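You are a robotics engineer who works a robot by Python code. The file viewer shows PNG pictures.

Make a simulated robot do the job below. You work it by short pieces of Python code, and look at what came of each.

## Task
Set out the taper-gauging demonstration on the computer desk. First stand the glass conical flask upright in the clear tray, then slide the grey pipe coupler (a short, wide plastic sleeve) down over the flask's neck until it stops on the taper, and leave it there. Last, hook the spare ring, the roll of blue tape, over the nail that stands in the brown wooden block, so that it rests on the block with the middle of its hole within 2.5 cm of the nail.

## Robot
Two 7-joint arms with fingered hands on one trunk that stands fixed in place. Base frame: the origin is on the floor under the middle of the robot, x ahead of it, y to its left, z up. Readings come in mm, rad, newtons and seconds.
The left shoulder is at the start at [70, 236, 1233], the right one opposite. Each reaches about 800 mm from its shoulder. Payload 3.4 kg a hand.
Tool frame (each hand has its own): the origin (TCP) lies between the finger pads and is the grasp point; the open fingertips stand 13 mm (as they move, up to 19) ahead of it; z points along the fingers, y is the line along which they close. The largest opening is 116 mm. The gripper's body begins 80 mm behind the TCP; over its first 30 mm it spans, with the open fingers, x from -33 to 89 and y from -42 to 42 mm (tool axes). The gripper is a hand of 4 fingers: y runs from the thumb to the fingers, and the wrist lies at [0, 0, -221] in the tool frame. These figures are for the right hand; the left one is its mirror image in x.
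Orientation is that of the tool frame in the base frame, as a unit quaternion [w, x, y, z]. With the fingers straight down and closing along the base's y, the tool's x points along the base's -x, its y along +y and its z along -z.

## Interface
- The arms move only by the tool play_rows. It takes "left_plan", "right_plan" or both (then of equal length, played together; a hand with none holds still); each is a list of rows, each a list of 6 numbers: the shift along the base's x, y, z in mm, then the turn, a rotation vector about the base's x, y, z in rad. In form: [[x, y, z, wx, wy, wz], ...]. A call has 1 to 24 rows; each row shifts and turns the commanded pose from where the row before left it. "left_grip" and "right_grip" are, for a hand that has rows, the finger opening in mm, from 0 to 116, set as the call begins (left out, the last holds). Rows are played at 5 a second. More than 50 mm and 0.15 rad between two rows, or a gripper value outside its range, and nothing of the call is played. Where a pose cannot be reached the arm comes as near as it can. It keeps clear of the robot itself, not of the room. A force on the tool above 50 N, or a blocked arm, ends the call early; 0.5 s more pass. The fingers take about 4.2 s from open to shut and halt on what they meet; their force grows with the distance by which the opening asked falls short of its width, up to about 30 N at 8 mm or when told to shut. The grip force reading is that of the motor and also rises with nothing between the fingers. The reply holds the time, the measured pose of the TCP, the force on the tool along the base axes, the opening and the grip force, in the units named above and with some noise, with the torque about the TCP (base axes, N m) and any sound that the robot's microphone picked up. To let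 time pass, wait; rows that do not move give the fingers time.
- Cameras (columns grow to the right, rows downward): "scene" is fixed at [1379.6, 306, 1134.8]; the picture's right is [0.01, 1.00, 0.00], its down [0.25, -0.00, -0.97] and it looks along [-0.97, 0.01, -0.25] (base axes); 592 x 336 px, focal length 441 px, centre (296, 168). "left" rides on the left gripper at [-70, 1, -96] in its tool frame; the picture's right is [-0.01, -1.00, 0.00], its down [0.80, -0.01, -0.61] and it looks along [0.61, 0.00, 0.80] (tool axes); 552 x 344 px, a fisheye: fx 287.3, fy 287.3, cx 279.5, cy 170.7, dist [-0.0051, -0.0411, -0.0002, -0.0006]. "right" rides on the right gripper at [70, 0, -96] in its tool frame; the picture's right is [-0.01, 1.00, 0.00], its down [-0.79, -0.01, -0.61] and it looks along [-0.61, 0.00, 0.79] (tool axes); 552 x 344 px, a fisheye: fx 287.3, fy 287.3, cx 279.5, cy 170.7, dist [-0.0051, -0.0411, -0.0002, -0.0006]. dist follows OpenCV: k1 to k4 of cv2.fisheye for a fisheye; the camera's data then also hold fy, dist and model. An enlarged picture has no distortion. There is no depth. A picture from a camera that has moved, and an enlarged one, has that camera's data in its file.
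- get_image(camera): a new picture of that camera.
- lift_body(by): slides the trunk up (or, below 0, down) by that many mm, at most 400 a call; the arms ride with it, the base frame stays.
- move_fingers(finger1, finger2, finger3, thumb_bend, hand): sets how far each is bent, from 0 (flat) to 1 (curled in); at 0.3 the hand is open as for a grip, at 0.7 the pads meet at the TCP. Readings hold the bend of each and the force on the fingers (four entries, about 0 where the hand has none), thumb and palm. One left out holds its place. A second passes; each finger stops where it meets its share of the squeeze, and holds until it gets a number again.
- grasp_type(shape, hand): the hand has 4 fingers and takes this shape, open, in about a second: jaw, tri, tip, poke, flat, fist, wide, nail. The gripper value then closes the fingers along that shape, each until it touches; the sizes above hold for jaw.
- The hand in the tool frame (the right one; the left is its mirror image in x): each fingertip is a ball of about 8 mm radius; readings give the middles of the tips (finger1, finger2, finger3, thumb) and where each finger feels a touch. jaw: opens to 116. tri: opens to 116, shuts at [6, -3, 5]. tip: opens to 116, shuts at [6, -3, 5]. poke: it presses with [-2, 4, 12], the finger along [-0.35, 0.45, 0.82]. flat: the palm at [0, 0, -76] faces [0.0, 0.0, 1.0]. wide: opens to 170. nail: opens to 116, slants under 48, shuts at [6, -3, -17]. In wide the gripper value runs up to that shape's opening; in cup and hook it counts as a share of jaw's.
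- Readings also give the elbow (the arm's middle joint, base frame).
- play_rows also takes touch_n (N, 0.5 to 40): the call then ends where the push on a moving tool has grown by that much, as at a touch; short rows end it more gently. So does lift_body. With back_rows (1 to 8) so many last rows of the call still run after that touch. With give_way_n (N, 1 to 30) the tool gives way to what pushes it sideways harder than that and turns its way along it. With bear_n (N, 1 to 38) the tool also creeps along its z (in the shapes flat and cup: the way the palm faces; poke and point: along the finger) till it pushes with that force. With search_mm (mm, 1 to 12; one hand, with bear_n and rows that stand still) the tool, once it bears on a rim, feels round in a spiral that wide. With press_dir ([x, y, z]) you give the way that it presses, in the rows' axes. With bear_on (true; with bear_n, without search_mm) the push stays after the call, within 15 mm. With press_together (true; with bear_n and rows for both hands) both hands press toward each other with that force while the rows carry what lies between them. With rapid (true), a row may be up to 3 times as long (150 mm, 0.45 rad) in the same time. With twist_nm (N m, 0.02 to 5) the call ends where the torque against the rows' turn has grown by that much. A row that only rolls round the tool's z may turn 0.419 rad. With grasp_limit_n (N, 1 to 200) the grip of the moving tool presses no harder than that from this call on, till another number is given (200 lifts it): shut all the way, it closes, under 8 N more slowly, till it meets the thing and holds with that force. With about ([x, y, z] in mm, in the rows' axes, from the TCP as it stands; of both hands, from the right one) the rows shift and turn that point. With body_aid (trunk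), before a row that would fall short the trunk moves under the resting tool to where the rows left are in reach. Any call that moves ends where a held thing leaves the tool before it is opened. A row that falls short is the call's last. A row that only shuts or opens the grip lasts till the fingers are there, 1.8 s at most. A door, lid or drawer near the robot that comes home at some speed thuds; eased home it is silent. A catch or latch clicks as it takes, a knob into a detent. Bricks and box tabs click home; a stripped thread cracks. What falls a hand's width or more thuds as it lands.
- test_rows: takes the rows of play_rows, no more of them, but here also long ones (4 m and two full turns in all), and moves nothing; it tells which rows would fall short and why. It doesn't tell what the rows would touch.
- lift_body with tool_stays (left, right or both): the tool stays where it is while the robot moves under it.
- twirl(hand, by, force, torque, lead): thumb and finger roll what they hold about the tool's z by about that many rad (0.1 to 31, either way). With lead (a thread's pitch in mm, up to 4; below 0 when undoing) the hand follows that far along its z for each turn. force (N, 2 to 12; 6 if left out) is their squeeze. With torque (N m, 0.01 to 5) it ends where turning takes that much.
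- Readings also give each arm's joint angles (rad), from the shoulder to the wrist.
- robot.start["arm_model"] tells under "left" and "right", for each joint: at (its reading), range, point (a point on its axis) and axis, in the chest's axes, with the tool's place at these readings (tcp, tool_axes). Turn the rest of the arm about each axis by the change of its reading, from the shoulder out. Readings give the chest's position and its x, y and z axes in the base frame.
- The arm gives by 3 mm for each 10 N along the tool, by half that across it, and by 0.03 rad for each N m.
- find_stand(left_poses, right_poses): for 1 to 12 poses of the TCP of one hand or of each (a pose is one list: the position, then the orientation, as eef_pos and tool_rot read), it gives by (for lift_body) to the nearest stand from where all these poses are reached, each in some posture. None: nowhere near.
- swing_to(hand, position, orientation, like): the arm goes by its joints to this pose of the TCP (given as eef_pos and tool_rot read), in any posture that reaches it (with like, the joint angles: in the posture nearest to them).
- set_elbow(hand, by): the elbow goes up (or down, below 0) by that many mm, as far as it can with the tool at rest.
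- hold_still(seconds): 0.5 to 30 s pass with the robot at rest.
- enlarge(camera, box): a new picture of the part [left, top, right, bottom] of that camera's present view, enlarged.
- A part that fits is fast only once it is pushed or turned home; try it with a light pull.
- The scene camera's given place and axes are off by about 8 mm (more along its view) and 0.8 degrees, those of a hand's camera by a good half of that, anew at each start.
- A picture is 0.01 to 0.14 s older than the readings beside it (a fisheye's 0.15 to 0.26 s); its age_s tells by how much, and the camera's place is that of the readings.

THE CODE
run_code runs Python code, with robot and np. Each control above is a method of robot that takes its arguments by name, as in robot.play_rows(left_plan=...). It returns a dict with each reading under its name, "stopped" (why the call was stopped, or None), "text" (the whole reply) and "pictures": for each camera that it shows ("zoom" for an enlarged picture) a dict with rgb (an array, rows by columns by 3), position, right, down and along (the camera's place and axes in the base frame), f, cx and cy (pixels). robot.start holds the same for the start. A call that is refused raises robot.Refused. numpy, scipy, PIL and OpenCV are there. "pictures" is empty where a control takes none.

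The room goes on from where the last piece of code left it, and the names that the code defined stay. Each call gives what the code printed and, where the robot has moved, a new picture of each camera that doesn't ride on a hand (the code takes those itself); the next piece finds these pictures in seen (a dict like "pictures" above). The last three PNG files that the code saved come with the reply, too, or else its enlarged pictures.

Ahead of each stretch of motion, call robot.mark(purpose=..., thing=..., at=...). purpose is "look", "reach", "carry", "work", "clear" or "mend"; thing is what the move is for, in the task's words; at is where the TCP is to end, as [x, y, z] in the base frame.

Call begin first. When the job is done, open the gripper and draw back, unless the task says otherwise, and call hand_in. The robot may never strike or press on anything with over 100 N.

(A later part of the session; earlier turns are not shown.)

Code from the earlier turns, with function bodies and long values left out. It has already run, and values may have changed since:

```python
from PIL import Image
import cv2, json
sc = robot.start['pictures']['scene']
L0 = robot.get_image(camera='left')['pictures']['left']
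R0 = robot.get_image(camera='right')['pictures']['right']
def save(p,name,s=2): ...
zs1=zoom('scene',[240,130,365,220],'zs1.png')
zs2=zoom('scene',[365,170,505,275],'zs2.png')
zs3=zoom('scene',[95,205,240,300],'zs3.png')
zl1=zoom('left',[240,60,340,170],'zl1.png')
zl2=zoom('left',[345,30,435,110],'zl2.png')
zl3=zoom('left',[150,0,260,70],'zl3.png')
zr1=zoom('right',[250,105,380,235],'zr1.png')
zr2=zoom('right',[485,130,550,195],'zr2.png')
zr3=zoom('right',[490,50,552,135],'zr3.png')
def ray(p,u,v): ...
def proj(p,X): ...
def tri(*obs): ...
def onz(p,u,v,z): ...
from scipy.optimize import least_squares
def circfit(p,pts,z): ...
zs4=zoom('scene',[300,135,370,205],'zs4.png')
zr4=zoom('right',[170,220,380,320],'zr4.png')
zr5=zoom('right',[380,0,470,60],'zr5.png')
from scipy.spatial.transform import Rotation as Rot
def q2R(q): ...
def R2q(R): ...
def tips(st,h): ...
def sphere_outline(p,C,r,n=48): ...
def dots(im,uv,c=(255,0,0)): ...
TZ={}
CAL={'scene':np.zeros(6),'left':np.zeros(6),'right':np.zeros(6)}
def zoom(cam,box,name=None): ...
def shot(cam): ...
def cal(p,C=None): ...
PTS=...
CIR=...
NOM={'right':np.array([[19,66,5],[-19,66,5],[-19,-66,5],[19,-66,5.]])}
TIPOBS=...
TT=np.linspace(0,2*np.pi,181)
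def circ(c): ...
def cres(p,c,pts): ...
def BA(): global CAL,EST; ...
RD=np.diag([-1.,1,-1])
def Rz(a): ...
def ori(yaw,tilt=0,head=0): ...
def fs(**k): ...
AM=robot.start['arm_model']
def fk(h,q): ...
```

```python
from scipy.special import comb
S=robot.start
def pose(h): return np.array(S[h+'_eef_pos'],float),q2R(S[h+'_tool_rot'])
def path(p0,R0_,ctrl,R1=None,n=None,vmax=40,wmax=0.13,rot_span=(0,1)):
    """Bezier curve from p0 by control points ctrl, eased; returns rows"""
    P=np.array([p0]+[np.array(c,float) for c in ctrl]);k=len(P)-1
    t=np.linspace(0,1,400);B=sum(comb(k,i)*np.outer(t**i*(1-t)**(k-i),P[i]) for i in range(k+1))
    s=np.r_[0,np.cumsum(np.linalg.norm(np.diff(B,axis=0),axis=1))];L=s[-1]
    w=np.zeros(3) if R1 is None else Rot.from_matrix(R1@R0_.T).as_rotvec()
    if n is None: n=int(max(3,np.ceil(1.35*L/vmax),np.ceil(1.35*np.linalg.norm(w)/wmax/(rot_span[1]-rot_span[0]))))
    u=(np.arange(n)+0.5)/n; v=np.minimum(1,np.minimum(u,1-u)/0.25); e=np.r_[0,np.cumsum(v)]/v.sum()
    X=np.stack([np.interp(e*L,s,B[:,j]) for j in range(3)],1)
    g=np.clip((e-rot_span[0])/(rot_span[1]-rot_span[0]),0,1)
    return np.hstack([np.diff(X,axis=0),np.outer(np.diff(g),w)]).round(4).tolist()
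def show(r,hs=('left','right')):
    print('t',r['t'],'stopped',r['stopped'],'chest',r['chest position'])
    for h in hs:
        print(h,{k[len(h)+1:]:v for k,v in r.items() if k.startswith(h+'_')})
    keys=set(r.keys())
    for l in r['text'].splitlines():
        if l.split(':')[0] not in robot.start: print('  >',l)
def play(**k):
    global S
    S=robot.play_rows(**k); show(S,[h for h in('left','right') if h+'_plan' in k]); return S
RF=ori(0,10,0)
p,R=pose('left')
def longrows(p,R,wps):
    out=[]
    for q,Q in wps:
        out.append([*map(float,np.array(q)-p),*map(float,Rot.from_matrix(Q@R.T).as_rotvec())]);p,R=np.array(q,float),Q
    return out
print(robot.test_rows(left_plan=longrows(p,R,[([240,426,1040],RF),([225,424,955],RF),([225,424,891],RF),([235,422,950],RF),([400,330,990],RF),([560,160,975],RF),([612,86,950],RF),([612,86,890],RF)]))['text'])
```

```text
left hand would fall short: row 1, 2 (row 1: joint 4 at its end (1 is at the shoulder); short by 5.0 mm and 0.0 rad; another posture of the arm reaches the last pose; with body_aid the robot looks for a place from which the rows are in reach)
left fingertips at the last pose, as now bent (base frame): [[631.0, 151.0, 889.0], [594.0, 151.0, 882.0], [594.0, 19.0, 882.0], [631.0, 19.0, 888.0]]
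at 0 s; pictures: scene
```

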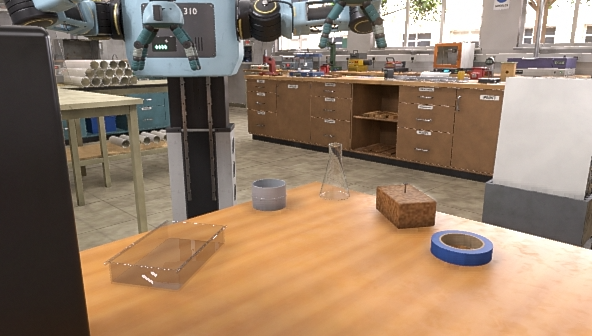

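```python
for yaw,t in ((-45,10),(-50,10),(-55,11),(-40,8)):
    RF=ori(yaw,t,yaw)
    print(yaw,t,robot.test_rows(left_plan=longrows(p,R,[([245,428,1040],RF),([225,425,955],RF),([225,425,891],RF),([235,422,950],RF),([400,330,990],RF),([560,160,975],RF),([612,86,950],RF),([612,86,885],RF)]))['text'])
```

```text
-45 10 every row is in reach
left fingertips at the last pose, as now bent (base frame): [[672.0, 117.0, 884.0], [646.0, 144.0, 877.0], [552.0, 51.0, 877.0], [579.0, 24.0, 883.0]]
-50 10 every row is in reach
left fingertips at the last pose, as now bent (base frame): [[675.0, 112.0, 884.0], [651.0, 141.0, 877.0], [550.0, 56.0, 877.0], [574.0, 27.0, 883.0]]
-55 11 every row is in reach
left fingertips at the last pose, as now bent (base frame): [[677.0, 106.0, 884.0], [656.0, 137.0, 877.0], [547.0, 61.0, 877.0], [569.0, 31.0, 884.0]]
-40 8 every row is in reach
left fingertips at the last pose, as now bent (base frame): [[669.0, 123.0, 883.0], [640.0, 147.0, 878.0], [555.0, 46.0, 878.0], [584.0, 22.0, 883.0]]
at 0 s; pictures: scene
```

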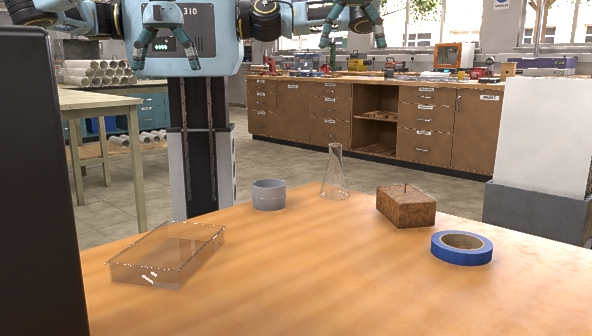

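```python
RF=ori(-45,10,-45)
p,R=pose('left')
rows=path(p,R,[[235,428,1060],[225,425,940]],RF,rot_span=(0,0.85))
t=robot.test_rows(left_plan=rows)['text'];print(len(rows),t)
assert t.startswith('every')
robot.mark(purpose='reach',thing='glass conical flask',at=[225,425,891])
play(left_plan=rows,left_grip=60)
L1=shot('left');save(L1,'l.png')
def zoom_at(cam,P0,X,m=6,name=None):
    uv=proj(cal(P0),X);a=uv.min(0)-m;b=uv.max(0)+m
    H,W=P0['rgb'].shape[:2]
    return zoom(cam,[max(0,a[0]),max(0,a[1]),min(W,b[0]),min(H,b[1])],name)
def over(z,Xs,name,s=2):
    im=cv2.resize(z['rgb'],None,fx=s,fy=s,interpolation=cv2.INTER_CUBIC)
    for X in Xs: dots(im,proj(cal(z),X)*s)
    Image.fromarray(im).save(name)
zl4=zoom_at('left',L1,np.vstack([circ(EST['mouth']),circ(EST['fbase'])]),12)
over(zl4,[circ(EST['mouth'])[::4],circ(EST['fbase'])[::4]],'z.png')
```

```text
10 every row is in reach
left fingertips at the last pose, as now bent (base frame): [[285.0, 456.0, 939.0], [259.0, 483.0, 932.0], [165.0, 390.0, 932.0], [192.0, 363.0, 938.0]]
t 3.4 stopped None chest [1.4, 1.4, 1234.6]
left {'eef_pos': [223.6, 422.5, 939.7], 'tool_rot': [0.081, 0.382, 0.92, -0.034], 'wrist_force': [-0.1, 0.4, 0.2], 'ft_torque': [0.03, 0.01, 0.01], 'gripper_width': 59.1, 'grasp_force': 0.0, 'shape': 'jaw', 'bend': [0.5, 0.5, 0.5, 0.5], 'finger forces': [0.0, 0.0, 0.0, 0.0, 0.1, 0.1], 'fingertips': [[-18.8, 37.6, 4.7], [18.6, 38.0, 4.5], [18.3, -38.3, 4.9], [-18.9, -38.3, 5.4]], 'joint angles': [1.012, 2.29, -1.562, 2.424, -1.515, 0.883, -2.276], 'elbow': [-64.0, 462.2, 1316.6]}
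  > left joints allow a turn about the tool's z of: [0.698, -5.236]
at 3 s; pictures: scene, l.png, z.png
```

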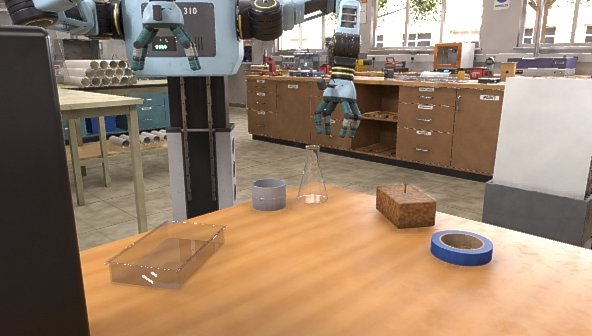

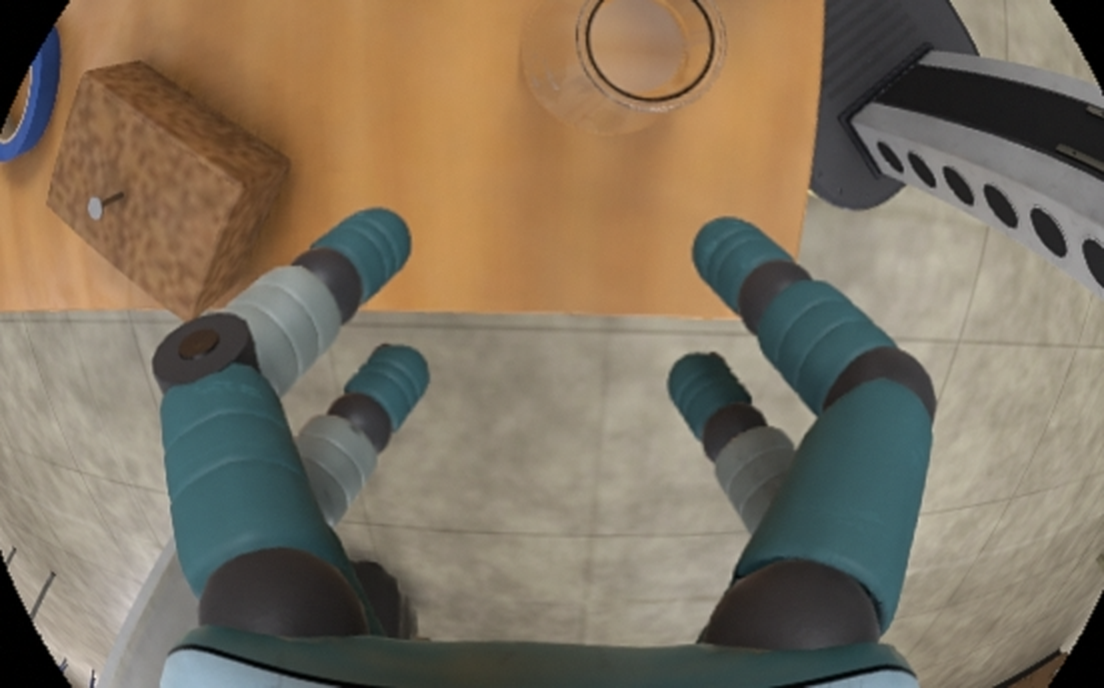

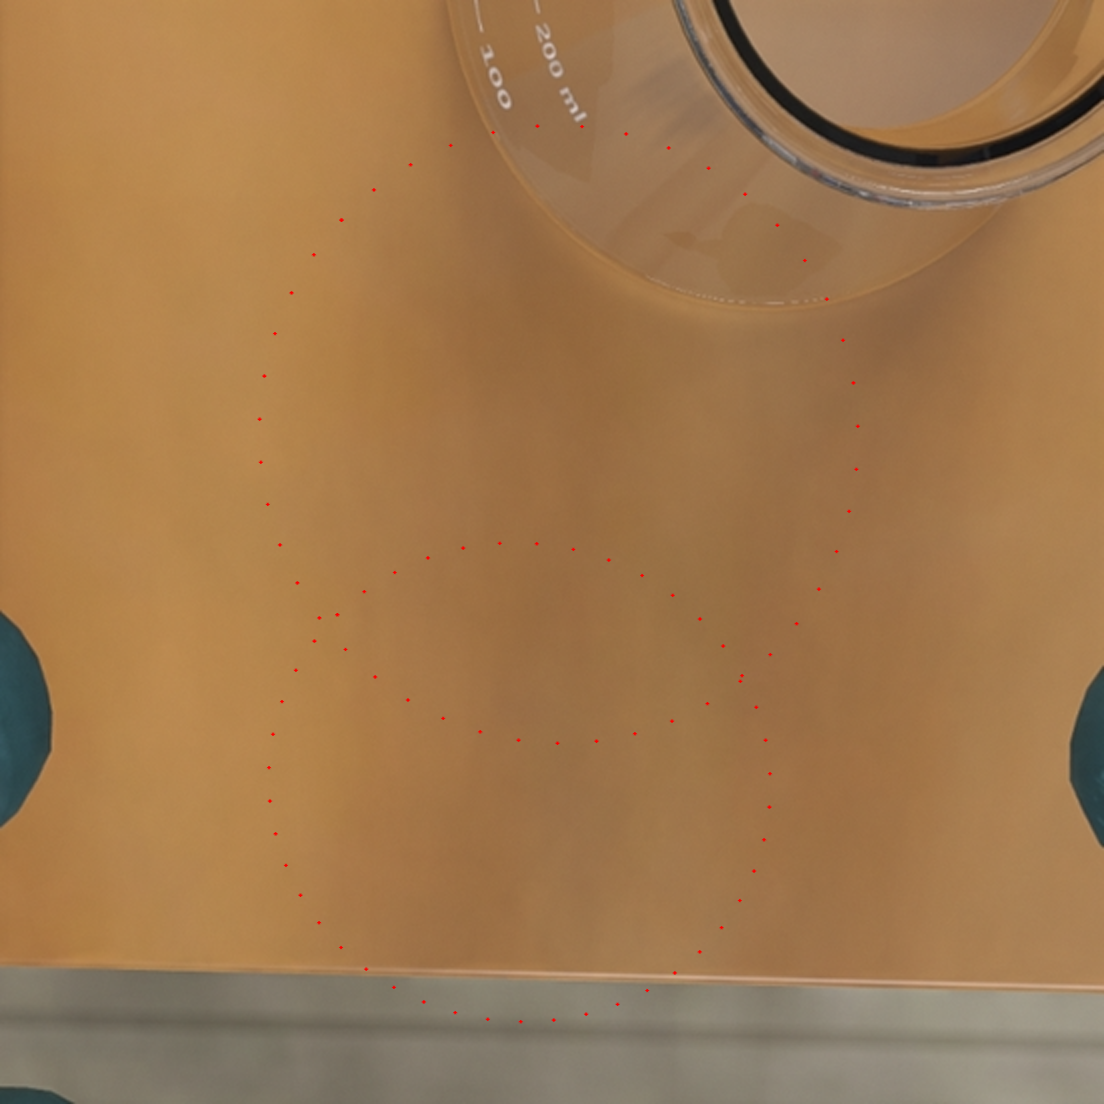

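```python
zs5=zoom('scene',[280,138,350,210],'zs5.png')
zl5=zoom('left',[250,0,372,75],'zl5.png')
zl6=zoom('left',[15,25,150,165],'zl6.png')
print(S['text'])
```

```text
t: 3.4
left_eef_pos: [223.6, 422.5, 939.7]
left_tool_rot: [0.081, 0.382, 0.92, -0.034]
left_wrist_force: [-0.1, 0.4, 0.2]
left_ft_torque: [0.03, 0.01, 0.01]
left_gripper_width: 59.1
left_grasp_force: 0.0
left_shape: jaw
left_bend: [0.5, 0.5, 0.5, 0.5]
left_finger forces: [0.0, 0.0, 0.0, 0.0, 0.1, 0.1]
left_fingertips: [[-18.8, 37.6, 4.7], [18.6, 38.0, 4.5], [18.3, -38.3, 4.9], [-18.9, -38.3, 5.4]]
left_joint angles: [1.012, 2.29, -1.562, 2.424, -1.515, 0.883, -2.276]
left_elbow: [-64.0, 462.2, 1316.6]
right_eef_pos: [347.5, 24.2, 1115.1]
right_tool_rot: [-0.001, 0.0, 1.0, -0.001]
right_wrist_force: [0.1, 0.4, -0.6]
right_ft_torque: [0.02, 0.0, -0.01]
right_gripper_width: 116.1
right_grasp_force: 0.0
right_shape: jaw
right_bend: [0.3, 0.3, 0.3, 0.3]
right_finger forces: [0.1, 0.0, 0.1, 0.0, 0.1, 0.1]
right_fingertips: [[19.3, 65.9, 4.7], [-19.0, 66.4, 5.2], [-19.6, -65.8, 5.2], [18.9, -66.3, 4.8]]
right_joint angles: [1.578, 0.216, -1.258, 1.859, 1.67, -1.869, 0.087]
right_elbow: [343.1, -267.9, 1244.5]
left joints allow a turn about the tool's z of: [0.698, -5.236]
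trunk travel left (down, up): [-739.0, 201.0]
chest position: [1.4, 1.4, 1234.6]
chest axes: [[1.0, 0.0, -0.0014], [0.0, 1.0, -0.0015], [0.0014, 0.0015, 1.0]]
at 3 s; pictures: zs5.png, zl5.png, zl6.png
```

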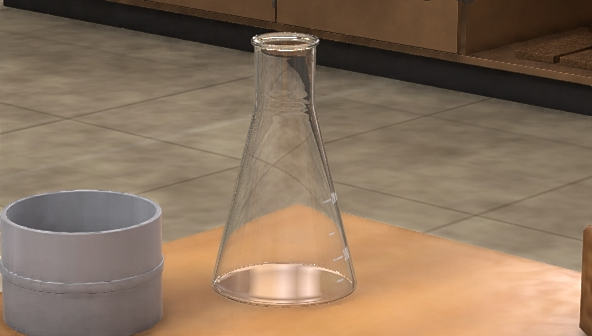

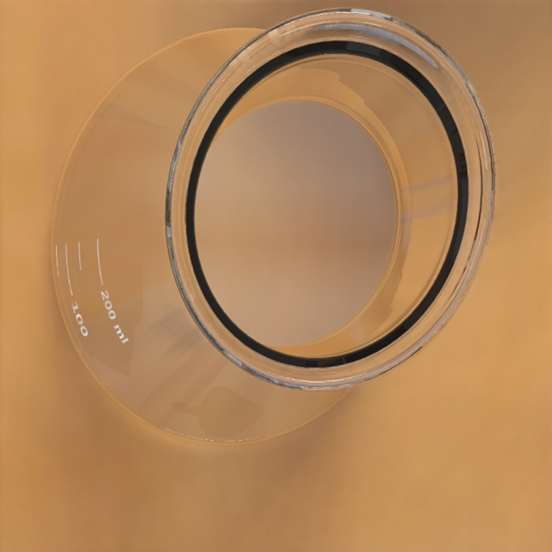

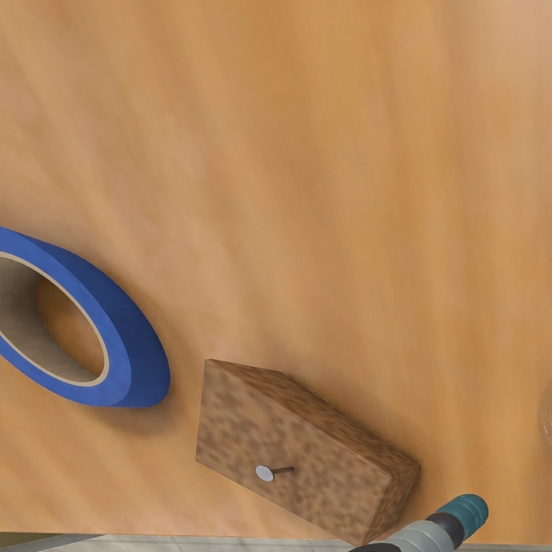

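```python
print(proj(cal(zl6),[EST[k] for k in('nail','nailfoot','c3','c4','c3b')]))
PTS['nail'].append((zl6,264.5,473)); PTS['nailfoot'].append((zl6,293,468.5)); PTS['c3'].append((zl6,206,360)); PTS['c4'].append((zl6,196,459))
CIR['mouth2']=([255,367,903,19],[(zl5,[(345,8),(496,180),(320,391),(166,225),(222,68),(440,333)]),(zs5,[(251,41),(319,41),(285,32.5),(285,50)])])
CIR['fbase2']=([255,367,761,41.4],[(zl5,[(225,27),(52,245),(225,445),(100,100),(110,392)]),(zs5,[(212,285),(357,285),(285,307)])])
CIR['tapein'][1].append((zl6,[(104,364),(88,382),(0,256),(55,286)]))
BA()
over(zl5,[circ(EST['mouth2'])[::4],circ(EST['fbase2'])[::4]],'z.png')
over(zs5,[circ(EST['mouth2'])[::8],circ(EST['fbase2'])[::4],circ(EST['ctop'])[::4]],'z2.png')
zs6=zoom('scene',[295,90,385,150]);T=tips(S,'left')
over(zs6,[np.vstack([t+8*np.stack([0*TT,np.cos(TT),np.sin(TT)],1)[::12] for t in T])],'z3.png')
```

```text
[[257.3 468.7]
 [285.6 464.1]
 [198.3 353.1]
 [189.  457.8]
 [276.7 370.3]]
cost 27.397461889097528 160 [0.1 0.1 0.1 0.9]
{'scene': array([ 3.2,  1.4, -0.3, -0.8, -0.7,  4.8]), 'left': array([  4.4,  -0. ,  -5.3,  -2.7,  -1.7, -19.9]), 'right': array([ 0.4, -0.2, -4.8,  1. , -2.1, -3.4])}
{'nail': array([392.9, 573.4, 842.5]), 'nailfoot': array([392.6, 573.6, 818.6]), 'corner': array([ 71.3, 383.4, 756.1]), 'c3': array([467.3, 542.7, 817.3]), 'c4': array([452.2, 628.2, 818.1]), 'c3b': array([466.4, 543.1, 760.2]), 'c1': array([332.1, 519.6, 816.5]), 't0': array([503.9,  45.4, 797.9]), 't1': array([535.5, 173.9, 797.2]), 't2': array([735.9, 123.8, 798. ]), 't3': array([703.7,  -5.5, 797.9]), 'ctop': array([299.1, 249.8, 818.1,  43.8]), 'mouth': array([223.2, 424.9, 901.4,  19.3]), 'fbase': array([223. , 424.8, 759.1,  41.6]), 'tapein': array([593.2, 634.2, 784.7,  38.2]), 'mouth2': array([250.1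, 361.9, 902.2,  19.2]), 'fbase2': array([250.5, 362. , 759.8,  42.4])}
at 3 s; pictures: z.png, z2.png, z3.png
```

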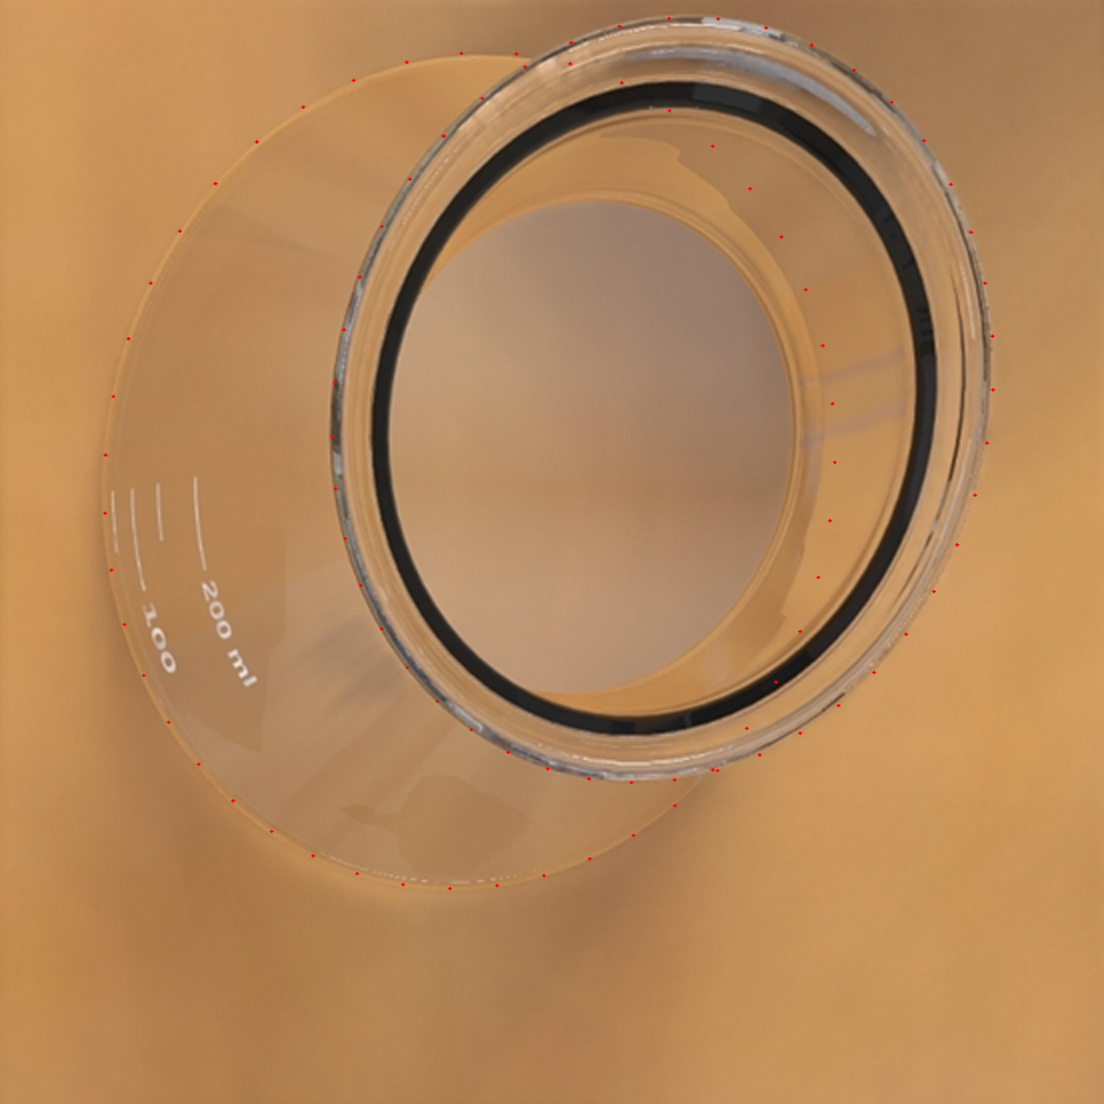

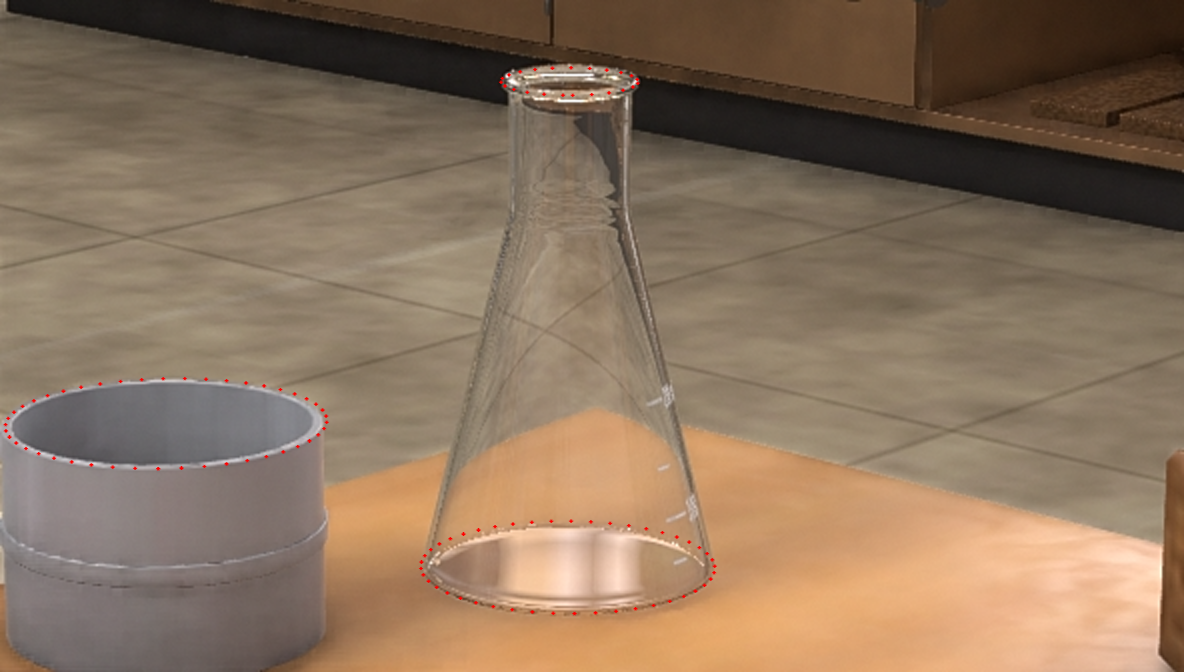

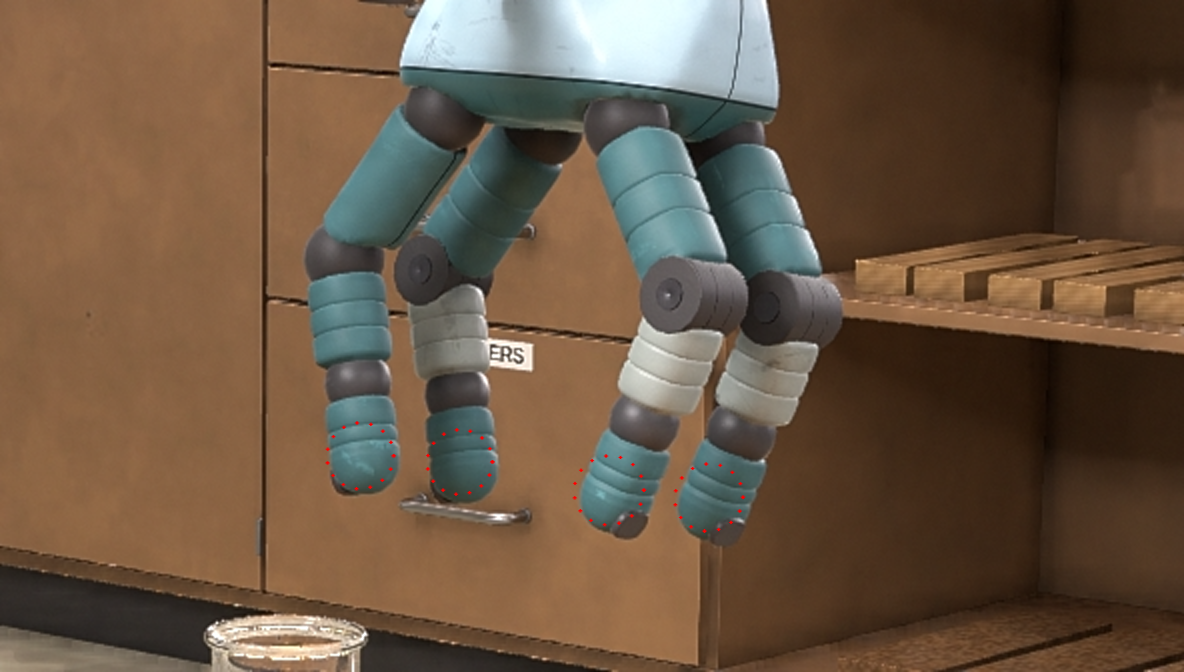

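```python
F=np.array([250.2,361.6]); hd=np.array([1,-1,0])/2**.5; lt=np.array([1,1,0])/2**.5
G=np.r_[F,885]-5*RF[:,2]
p,R=pose('left')
rows=path(p,R,[G-hd*45+[0,0,50],G-hd*12+[0,0,32],G],RF,n=7)
X=p+np.cumsum(np.array(rows)[:,:3],0)
for x in X:
    T=x+np.array(S['left_fingertips'])@RF.T
    rr=np.linalg.norm(T[:,:2]-F,axis=1)-19.3; dz=T[:,2]-904
    print(x,np.hypot(np.maximum(rr,0),np.maximum(dz,0))-8)
print(robot.test_rows(left_plan=rows+longrows(G,RF,[(G+[3,0,12],RF),(G+[25,0,45],RF),([400,330,975],RF),([560,160,975],RF),([612,86,950],RF),([612,86,885],RF)]))['text'])
```

```text
[222.9 417.7 939.6] [53.3 73.8 57.1 33.2]
[223.7 403.5 936.9] [40.8 59.6 49.4 29. ]
[229.  389.  929.9] [27.2 43.1 38.1 21.8]
[236.1 377.5 919.7] [16.3 28.7 26.9 14.4]
[243.3 368.8 907. ] [11.7 19.8 19.5 12. ]
[248.3 363.5 894.4] [13.8 15.8 15.9 14.5]
[249.6 362.2 889.9] [14.6 14.9 15.  15.3]
every row is in reach
left fingertips at the last pose, as now bent (base frame): [[654.0, 100.0, 884.0], [627.0, 127.0, 877.0], [574.0, 73.0, 877.0], [600.0, 46.0, 884.0]]
at 3 s; pictures: scene
```

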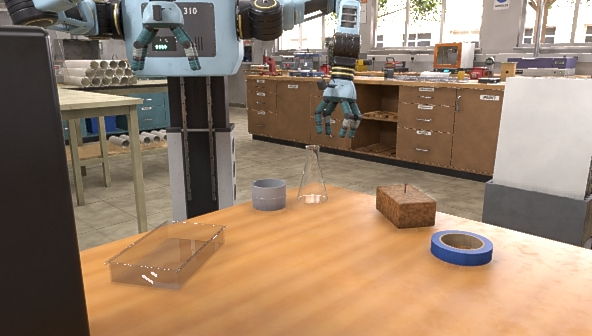

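```python
robot.mark(purpose='reach',thing='glass conical flask',at=G.tolist())
play(left_plan=rows)
L2=shot('left');save(L2,'l.png')
zl7=zoom_at('left',L2,np.vstack([circ(EST['mouth2']),circ(EST['fbase2'])]),12)
over(zl7,[circ(EST['mouth2'])[::4],circ(EST['fbase2'])[::4]],'z.png')
zs7=zoom('scene',[275,125,355,210],'z2.png')
```

```text
t 5.1 stopped None chest [1.8, 1.4, 1234.6]
left {'eef_pos': [249.9, 362.8, 890.9], 'tool_rot': [0.08, 0.382, 0.92, -0.034], 'wrist_force': [0.5, 0.2, 0.5], 'ft_torque': [0.0, 0.0, -0.03], 'gripper_width': 59.2, 'grasp_force': 0.0, 'shape': 'jaw', 'bend': [0.5, 0.5, 0.5, 0.5], 'finger forces': [0.1, 0.0, 0.0, 0.0, 0.1, 0.1], 'fingertips': [[-18.8, 37.6, 4.7], [18.6, 38.0, 4.5], [18.3, -38.3, 4.9], [-18.9, -38.3, 5.4]], 'joint angles': [0.927, 2.009, -1.602, 2.463, -1.868, 0.812, -1.834], 'elbow': [-2.3, 494.0, 1287.8]}
  > left joints allow a turn about the tool's z of: [1.222, -4.887]
at 5 s; pictures: scene, l.png, z.png, z2.png
```

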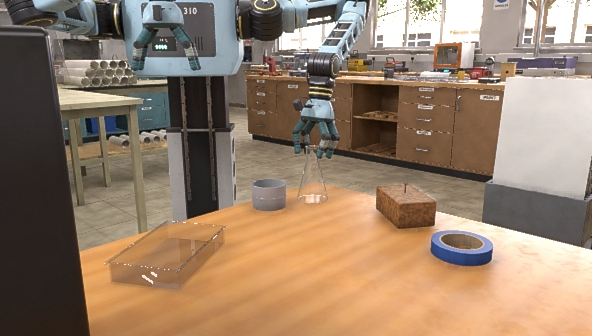

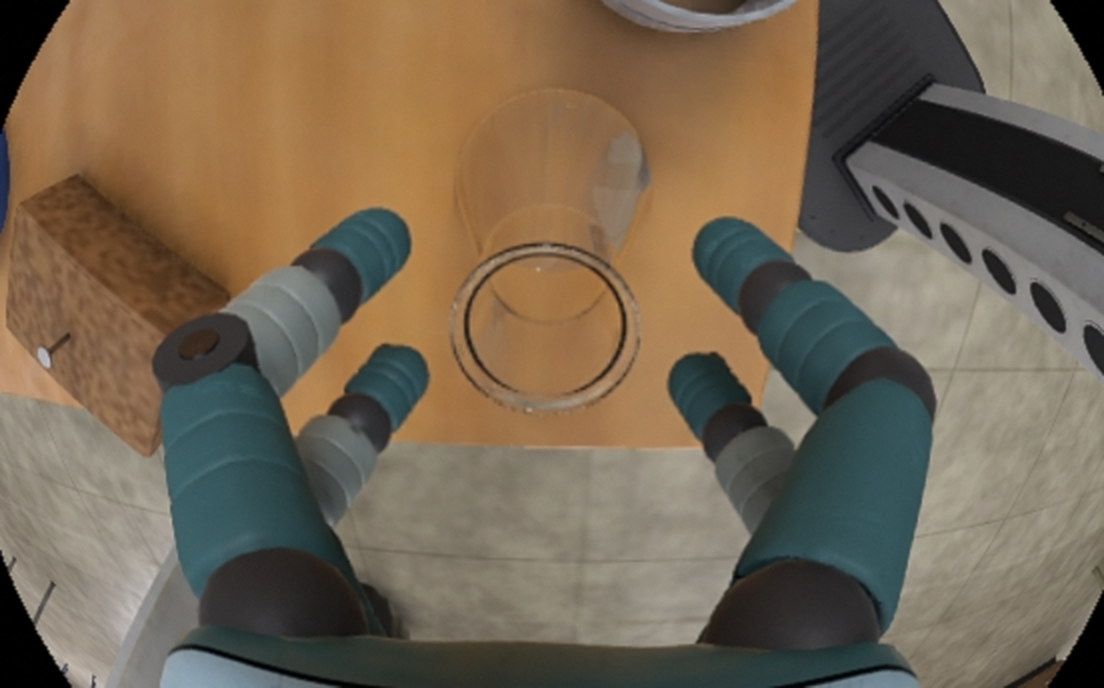

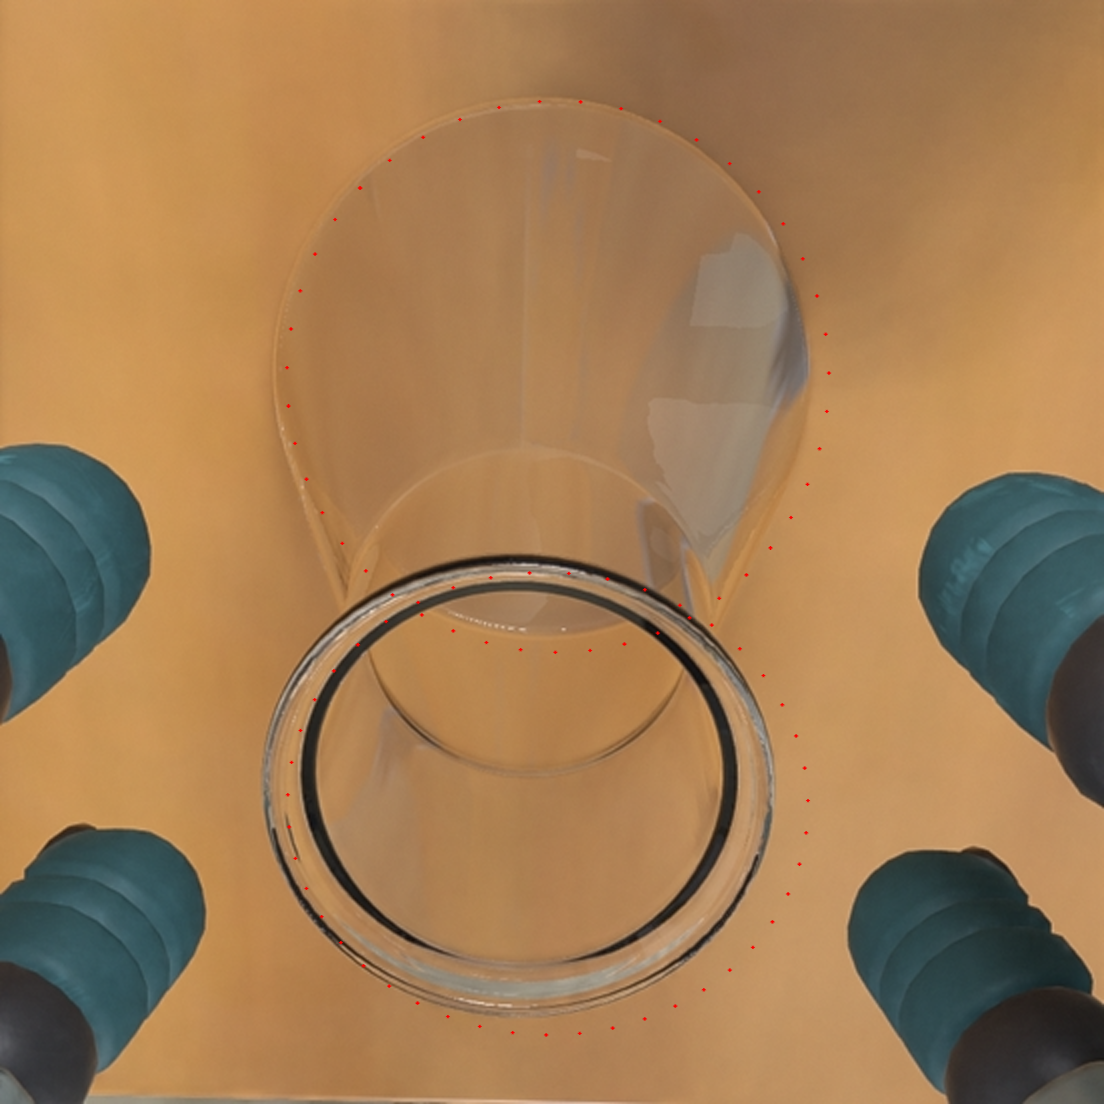

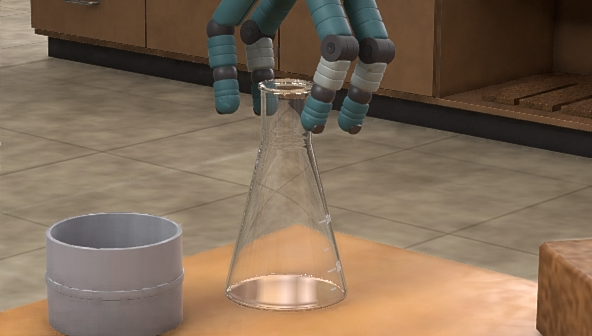

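```python
pts=[(262/2,785/2),(775/2,785/2),(520/2,554/2),(520/2,1018/2)]
s=least_squares(lambda c:cres(cal(zl7),[*c,19.2],pts),[250,362,902]);print(s.x,s.fun)
s2=least_squares(lambda c:cres(cal(zl7),[*c,42],[(273/2,370/2),(810/2,370/2),(545/2,96/2),(540/2,638/2)]),[250,362,760]);print(s2.x,s2.fun)
T=tips(S,'left');print(T,T.mean(0)); d=s.x-T.mean(0);print(d,d@hd,d@lt)
```

```text
[252.1 363.  900.8] [-0.7 -0.7  0.7  0.8]
[253.  363.1 757.7] [ 0.7  0.7 -0.7 -0.8]
[[290.2 375.6 889.5]
 [264.4 402.  883.2]
 [210.6 347.9 883. ]
 [236.6 321.9 888.9]] [250.5 361.9 886.1]
[ 1.7  1.1 14.7] 0.40023537882690297 1.9430775815318333
at 5 s; pictures: none, as the robot has not moved
```

```python
Z=[0,0,0,0,0,0]
robot.mark(purpose='reach',thing='glass conical flask',at=[251.3,363.7,890])
play(left_plan=[[1.4,1.0,-0.8,0,0,0]]+[Z]*8,left_grip=0,grasp_limit_n=14)
L3=shot('left')
zl8=zoom_at('left',L3,np.vstack([circ(EST['mouth2']),circ(EST['fbase2'])]),25,'z.png')
zs7=zoom('scene',[275,125,355,210],'z2.png')
```

```text
t 7.5 stopped None chest [2.2, 2.7, 1234.0]
left {'eef_pos': [251.9, 363.6, 889.8], 'tool_rot': [0.08, 0.382, 0.92, -0.034], 'wrist_force': [-0.2, 0.8, -0.6], 'mean force': [0.1, -0.03, 0.12], 'ft_torque': [0.02, 0.01, -0.02], 'gripper_width': 16.6, 'grasp_force': 10.7, 'shape': 'jaw', 'bend': [0.65, 0.68, 0.68, 0.63], 'finger forces': [10.1, 7.4, 7.5, 0.1, 8.6, 0.1], 'fingertips': [[-19.4, 16.9, 4.8], [19.0, 10.9, 2.9], [19.3, -12.0, 3.8], [-18.9, -15.7, 3.4]], 'touch': [[-13.2, 13.7, 4.3], [13.2, 9.3, 4.7], [13.8, -7.3, 4.3], [-15.7, -12.3, 3.7]], 'joint angles': [0.927, 2.002, -1.602, 2.456, -1.866, 0.813, -1.833], 'elbow': [-2.0, 497.9, 1285.3]}
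  > left_mean force: [0.1, -0.03, 0.12]
  > left_touch: [[-13.2, 13.7, 4.3], [13.2, 9.3, 4.7], [13.8, -7.3, 4.3], [-15.7, -12.3, 3.7]]
  > right_mean force: [-0.02, -0.11, -0.18]
  > left joints allow a turn about the tool's z of: [1.222, -4.887]
at 8 s; pictures: scene, z.png, z2.png
```

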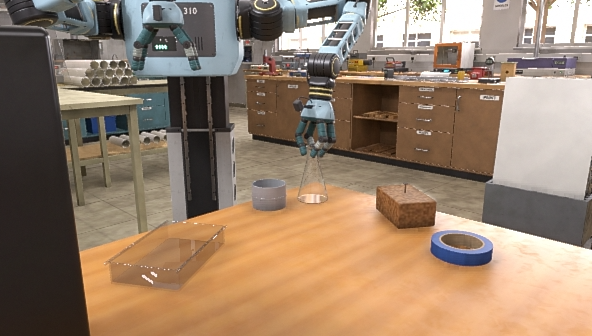

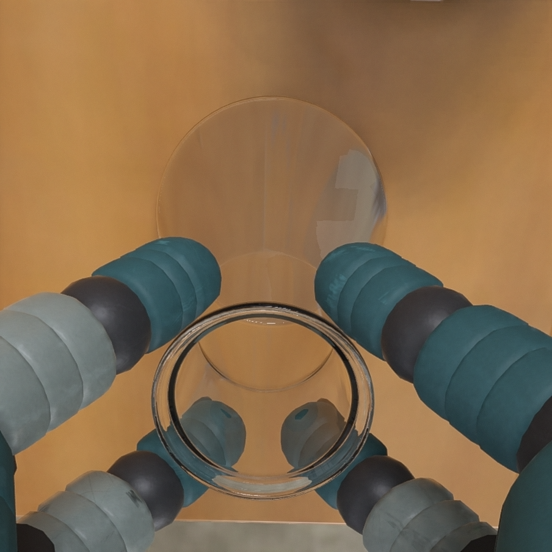

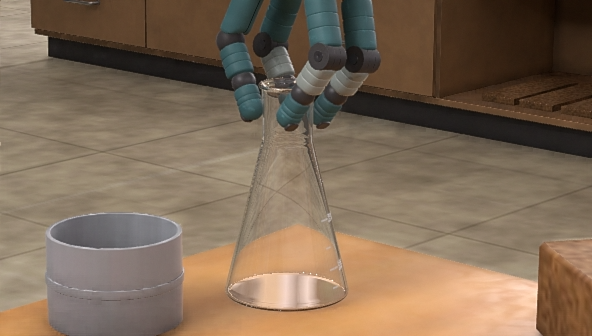

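```python
p,R=pose('left'); ZG=p[2]
rows=path(p,R,[[262,366,985],[420,370,1000],[595,100,1005],[611,87,950]],n=18)
X=p+np.cumsum(np.array(rows)[:,:3],0)
for x in X: print(x,round(np.linalg.norm(x[:2]-[299,250])-86),round(x[2]-131))
t=robot.test_rows(left_plan=rows)['text'];print(t)
assert t.startswith('every')
robot.mark(purpose='carry',thing='glass conical flask',at=[611,87,893])
play(left_plan=rows)
L4=shot('left');save(L4,'l.png');R4=shot('right');save(R4,'r.png')
zs8=zoom('scene',[90,135,250,300],'z2.png')
```

```text
[252.5 363.7 894. ] 37 763
[255.6 364.  906.2] 36 775
[265.4 363.5 924.8] 32 794
[286.2 359.7 945.3] 24 814
[318.  349.1 962.9] 15 832
[350.7 333.5 974.1] 12 843
[382.7 314.4 981.4] 20 850
[413.5 292.8 986.2] 36 855
[443.2 269.2 988.9] 59 858
[471.6 244.  990.1] 87 859
[498.8 217.6 989.8] 116 859
[525.  190.1 988. ] 148 857
[550.1 161.8 984.5] 180 853
[574.1 133.  978.5] 213 848
[591.8 110.6 971. ] 238 840
[603.6  95.5 962.2] 256 831
[609.6  88.4 953.7] 264 823
[611.  87. 950.] 266 819
every row is in reach
left fingertips at the last pose, as now bent (base frame): [[636.0, 85.0, 948.0], [606.0, 108.0, 944.0], [590.0, 92.0, 943.0], [614.0, 63.0, 949.0]]
t 11.8 stopped None chest [4.1, -0.2, 1233.3]
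left {'eef_pos': [612.2, 86.3, 949.6], 'tool_rot': [0.08, 0.382, 0.92, -0.033], 'wrist_force': [-0.1, -0.8, -1.4], 'ft_torque': [0.03, 0.02, 0.03], 'gripper_width': 15.8, 'grasp_force': 13.9, 'shape': 'jaw', 'bend': [0.65, 0.69, 0.68, 0.63], 'finger forces': [15.9, 11.6, 10.6, 0.1, 13.7, 0.0], 'fingertips': [[-19.3, 15.0, 4.5], [19.0, 10.0, 3.9], [19.3, -11.0, 4.0], [-18.9, -15.0, 2.7]], 'touch': [[-15.5, 11.8, 3.0], [13.5, 8.4, 4.2], [14.1, -7.3, 3.9], [-16.8, -11.0, 3.4]], 'joint angles': [1.314, 0.3, -1.321, 1.044, -1.859, 1.419, -1.648], 'elbow': [334.1, 290.0, 1173.7]}
  > left_touch: [[-15.5, 11.8, 3.0], [13.5, 8.4, 4.2], [14.1, -7.3, 3.9], [-16.8, -11.0, 3.4]]
  > left joints allow a turn about the tool's z of: [1.222, -4.712]
at 12 s; pictures: scene, l.png, r.png, z2.png
```

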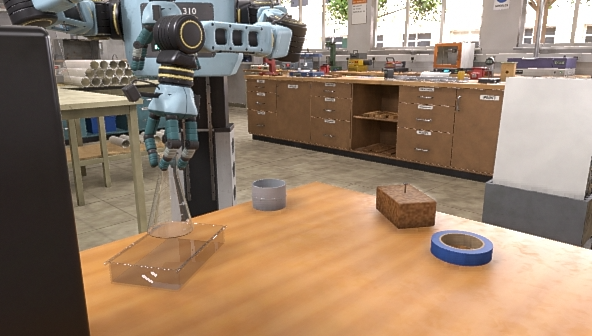

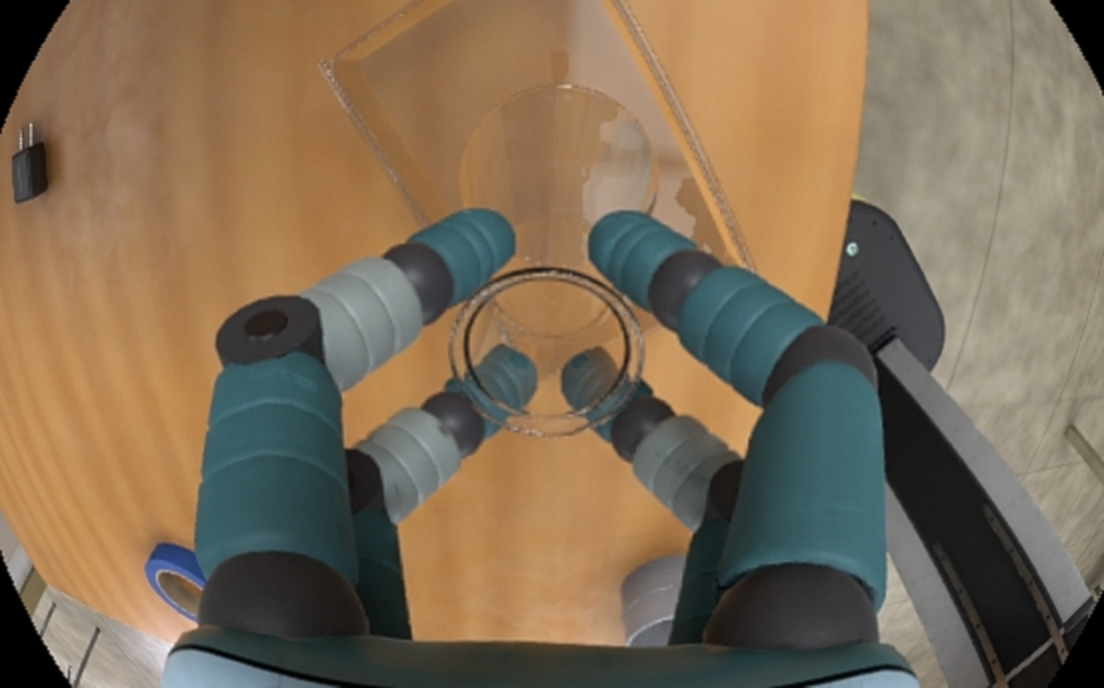

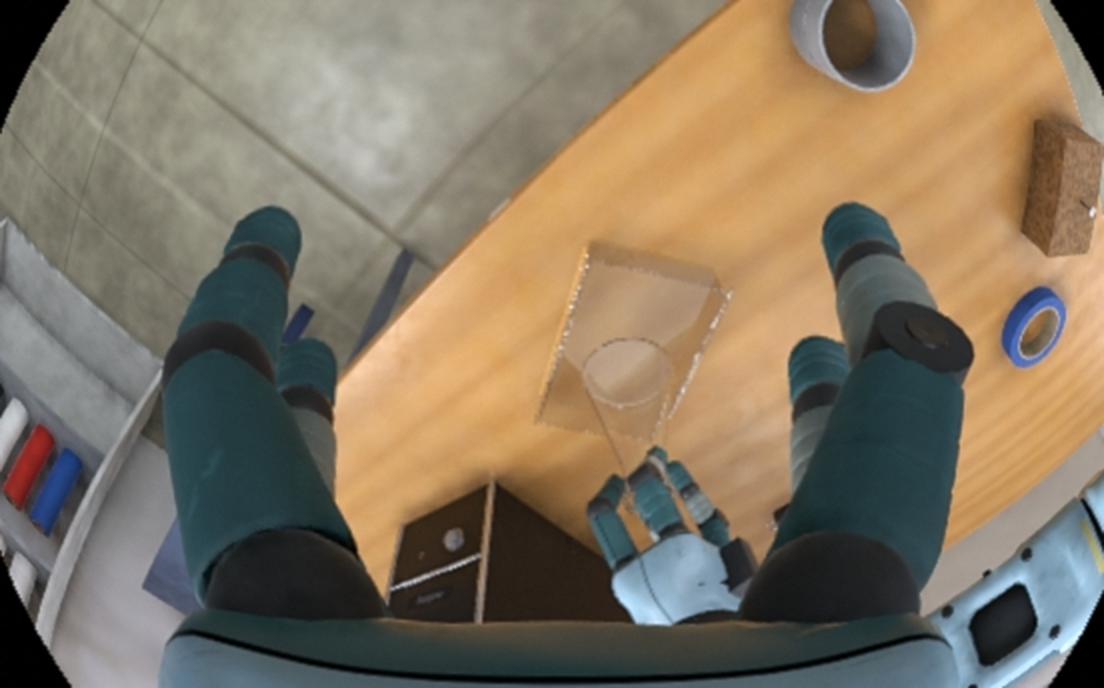

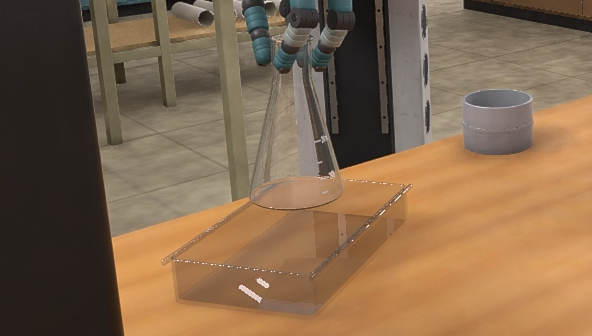

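```python
print(tri((cal(zs8),296,192.5),(cal(R4),627/2,372/2)))
TR=np.array([EST['t%d'%i] for i in range(4)]);print(TR.mean(0))
edge=np.vstack([np.linspace(TR[i],TR[(i+1)%4],15) for i in range(4)])
over(L4,[edge,circ([613,86,819,42])[::6]],'l.png')
```

```text
(array([612.2,  81.4, 821.1]), array([0.7, 0.7]))
[619.7  84.4 797.8]
at 12 s; pictures: l.png
```

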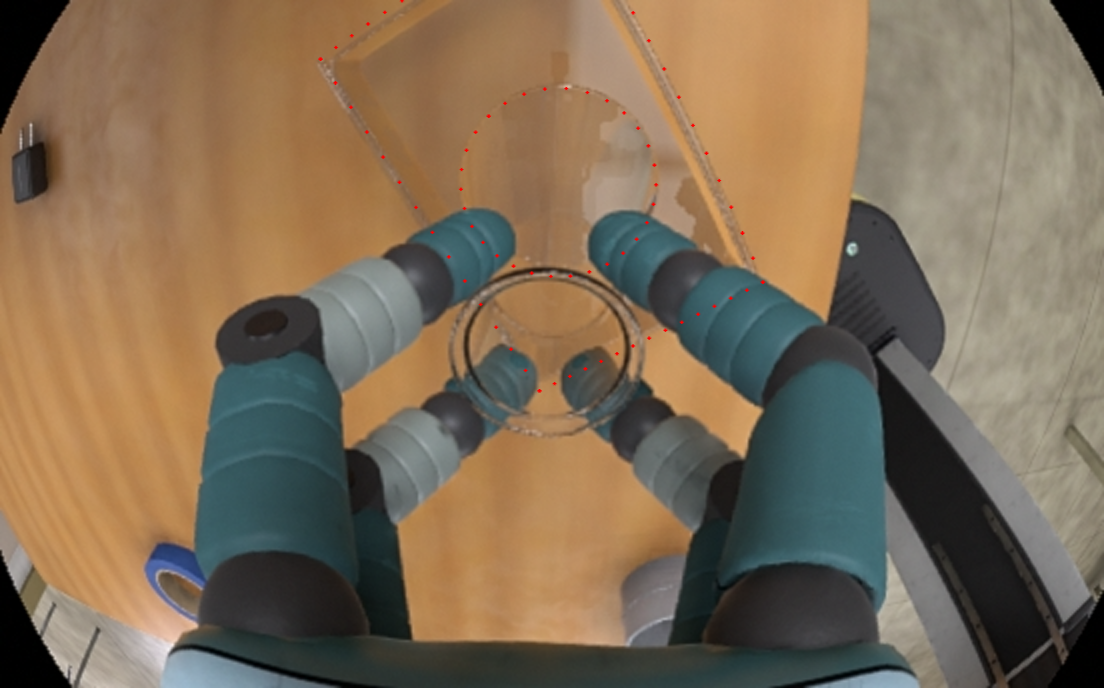

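```python
robot.mark(purpose='carry',thing='glass conical flask',at=[612,90,893])
p,R=pose('left')
play(left_plan=path(p,R,[[612,89.7,903]],n=4))
play(left_plan=[[0,0,-2,0,0,0]]*10,touch_n=2.0)
zs9=zoom('scene',[100,160,240,300],'z2.png')
```

```text
t 13.2 stopped None chest [4.2, -0.3, 1233.3]
left {'eef_pos': [612.3, 91.7, 902.9], 'tool_rot': [0.08, 0.382, 0.92, -0.033], 'wrist_force': [-0.4, -0.4, -1.7], 'ft_torque': [0.0, -0.01, -0.02], 'gripper_width': 15.8, 'grasp_force': 14.3, 'shape': 'jaw', 'bend': [0.65, 0.69, 0.68, 0.63], 'finger forces': [15.9, 12.0, 10.6, 0.0, 14.4, 0.1], 'fingertips': [[-19.3, 15.0, 4.5], [18.7, 11.4, 3.3], [19.3, -11.0, 4.0], [-18.9, -15.0, 2.7]], 'touch': [[-15.2, 12.2, 3.2], [14.5, 8.4, 4.2], [13.8, -8.3, 4.1], [-16.6, -10.6, 3.1]], 'joint angles': [1.248, 0.284, -1.349, 0.983, -1.881, 1.328, -1.684], 'elbow': [328.3, 284.2, 1153.3]}
  > left_touch: [[-15.2, 12.2, 3.2], [14.5, 8.4, 4.2], [13.8, -8.3, 4.1], [-16.6, -10.6, 3.1]]
  > left joints allow a turn about the tool's z of: [1.222, -4.887]
t 15.2 stopped stopped in row 7 (left hand): the force on the tool changed by as much as was asked; the commanded pose now lies on the row's line, as far along as the tool got chest [4.5, -0.2, 1233.3]
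left {'eef_pos': [611.5, 90.5, 892.6], 'tool_rot': [0.08, 0.382, 0.92, -0.033], 'wrist_force': [-0.1, -0.1, -1.4], 'ft_torque': [0.0, 0.05, -0.05], 'gripper_width': 16.4, 'grasp_force': 14.1, 'shape': 'jaw', 'bend': [0.66, 0.69, 0.68, 0.63], 'finger forces': [17.5, 12.2, 11.8, 0.0, 15.0, 0.0], 'fingertips': [[-19.0, 14.2, 4.5], [18.7, 9.6, 4.2], [19.3, -11.0, 4.0], [-19.7, -15.7, 3.9]], 'touch': [[-15.5, 12.1, 2.6], [14.7, 7.5, 4.5], [13.9, -7.9, 3.9], [-16.6, -12.4, 3.3]], 'joint angles': [1.236, 0.274, -1.358, 0.965, -1.885, 1.309, -1.689], 'elbow': [327.3, 282.7, 1149.8]}
  > left_touch: [[-15.5, 12.1, 2.6], [14.7, 7.5, 4.5], [13.9, -7.9, 3.9], [-16.6, -12.4, 3.3]]
  > left joints allow a turn about the tool's z of: [1.222, -4.887]
  > stopped in row 7 (left hand): the force on the tool changed by as much as was asked; the commanded pose now lies on the row's line, as far along as the tool got
at 15 s; pictures: scene, z2.png
```

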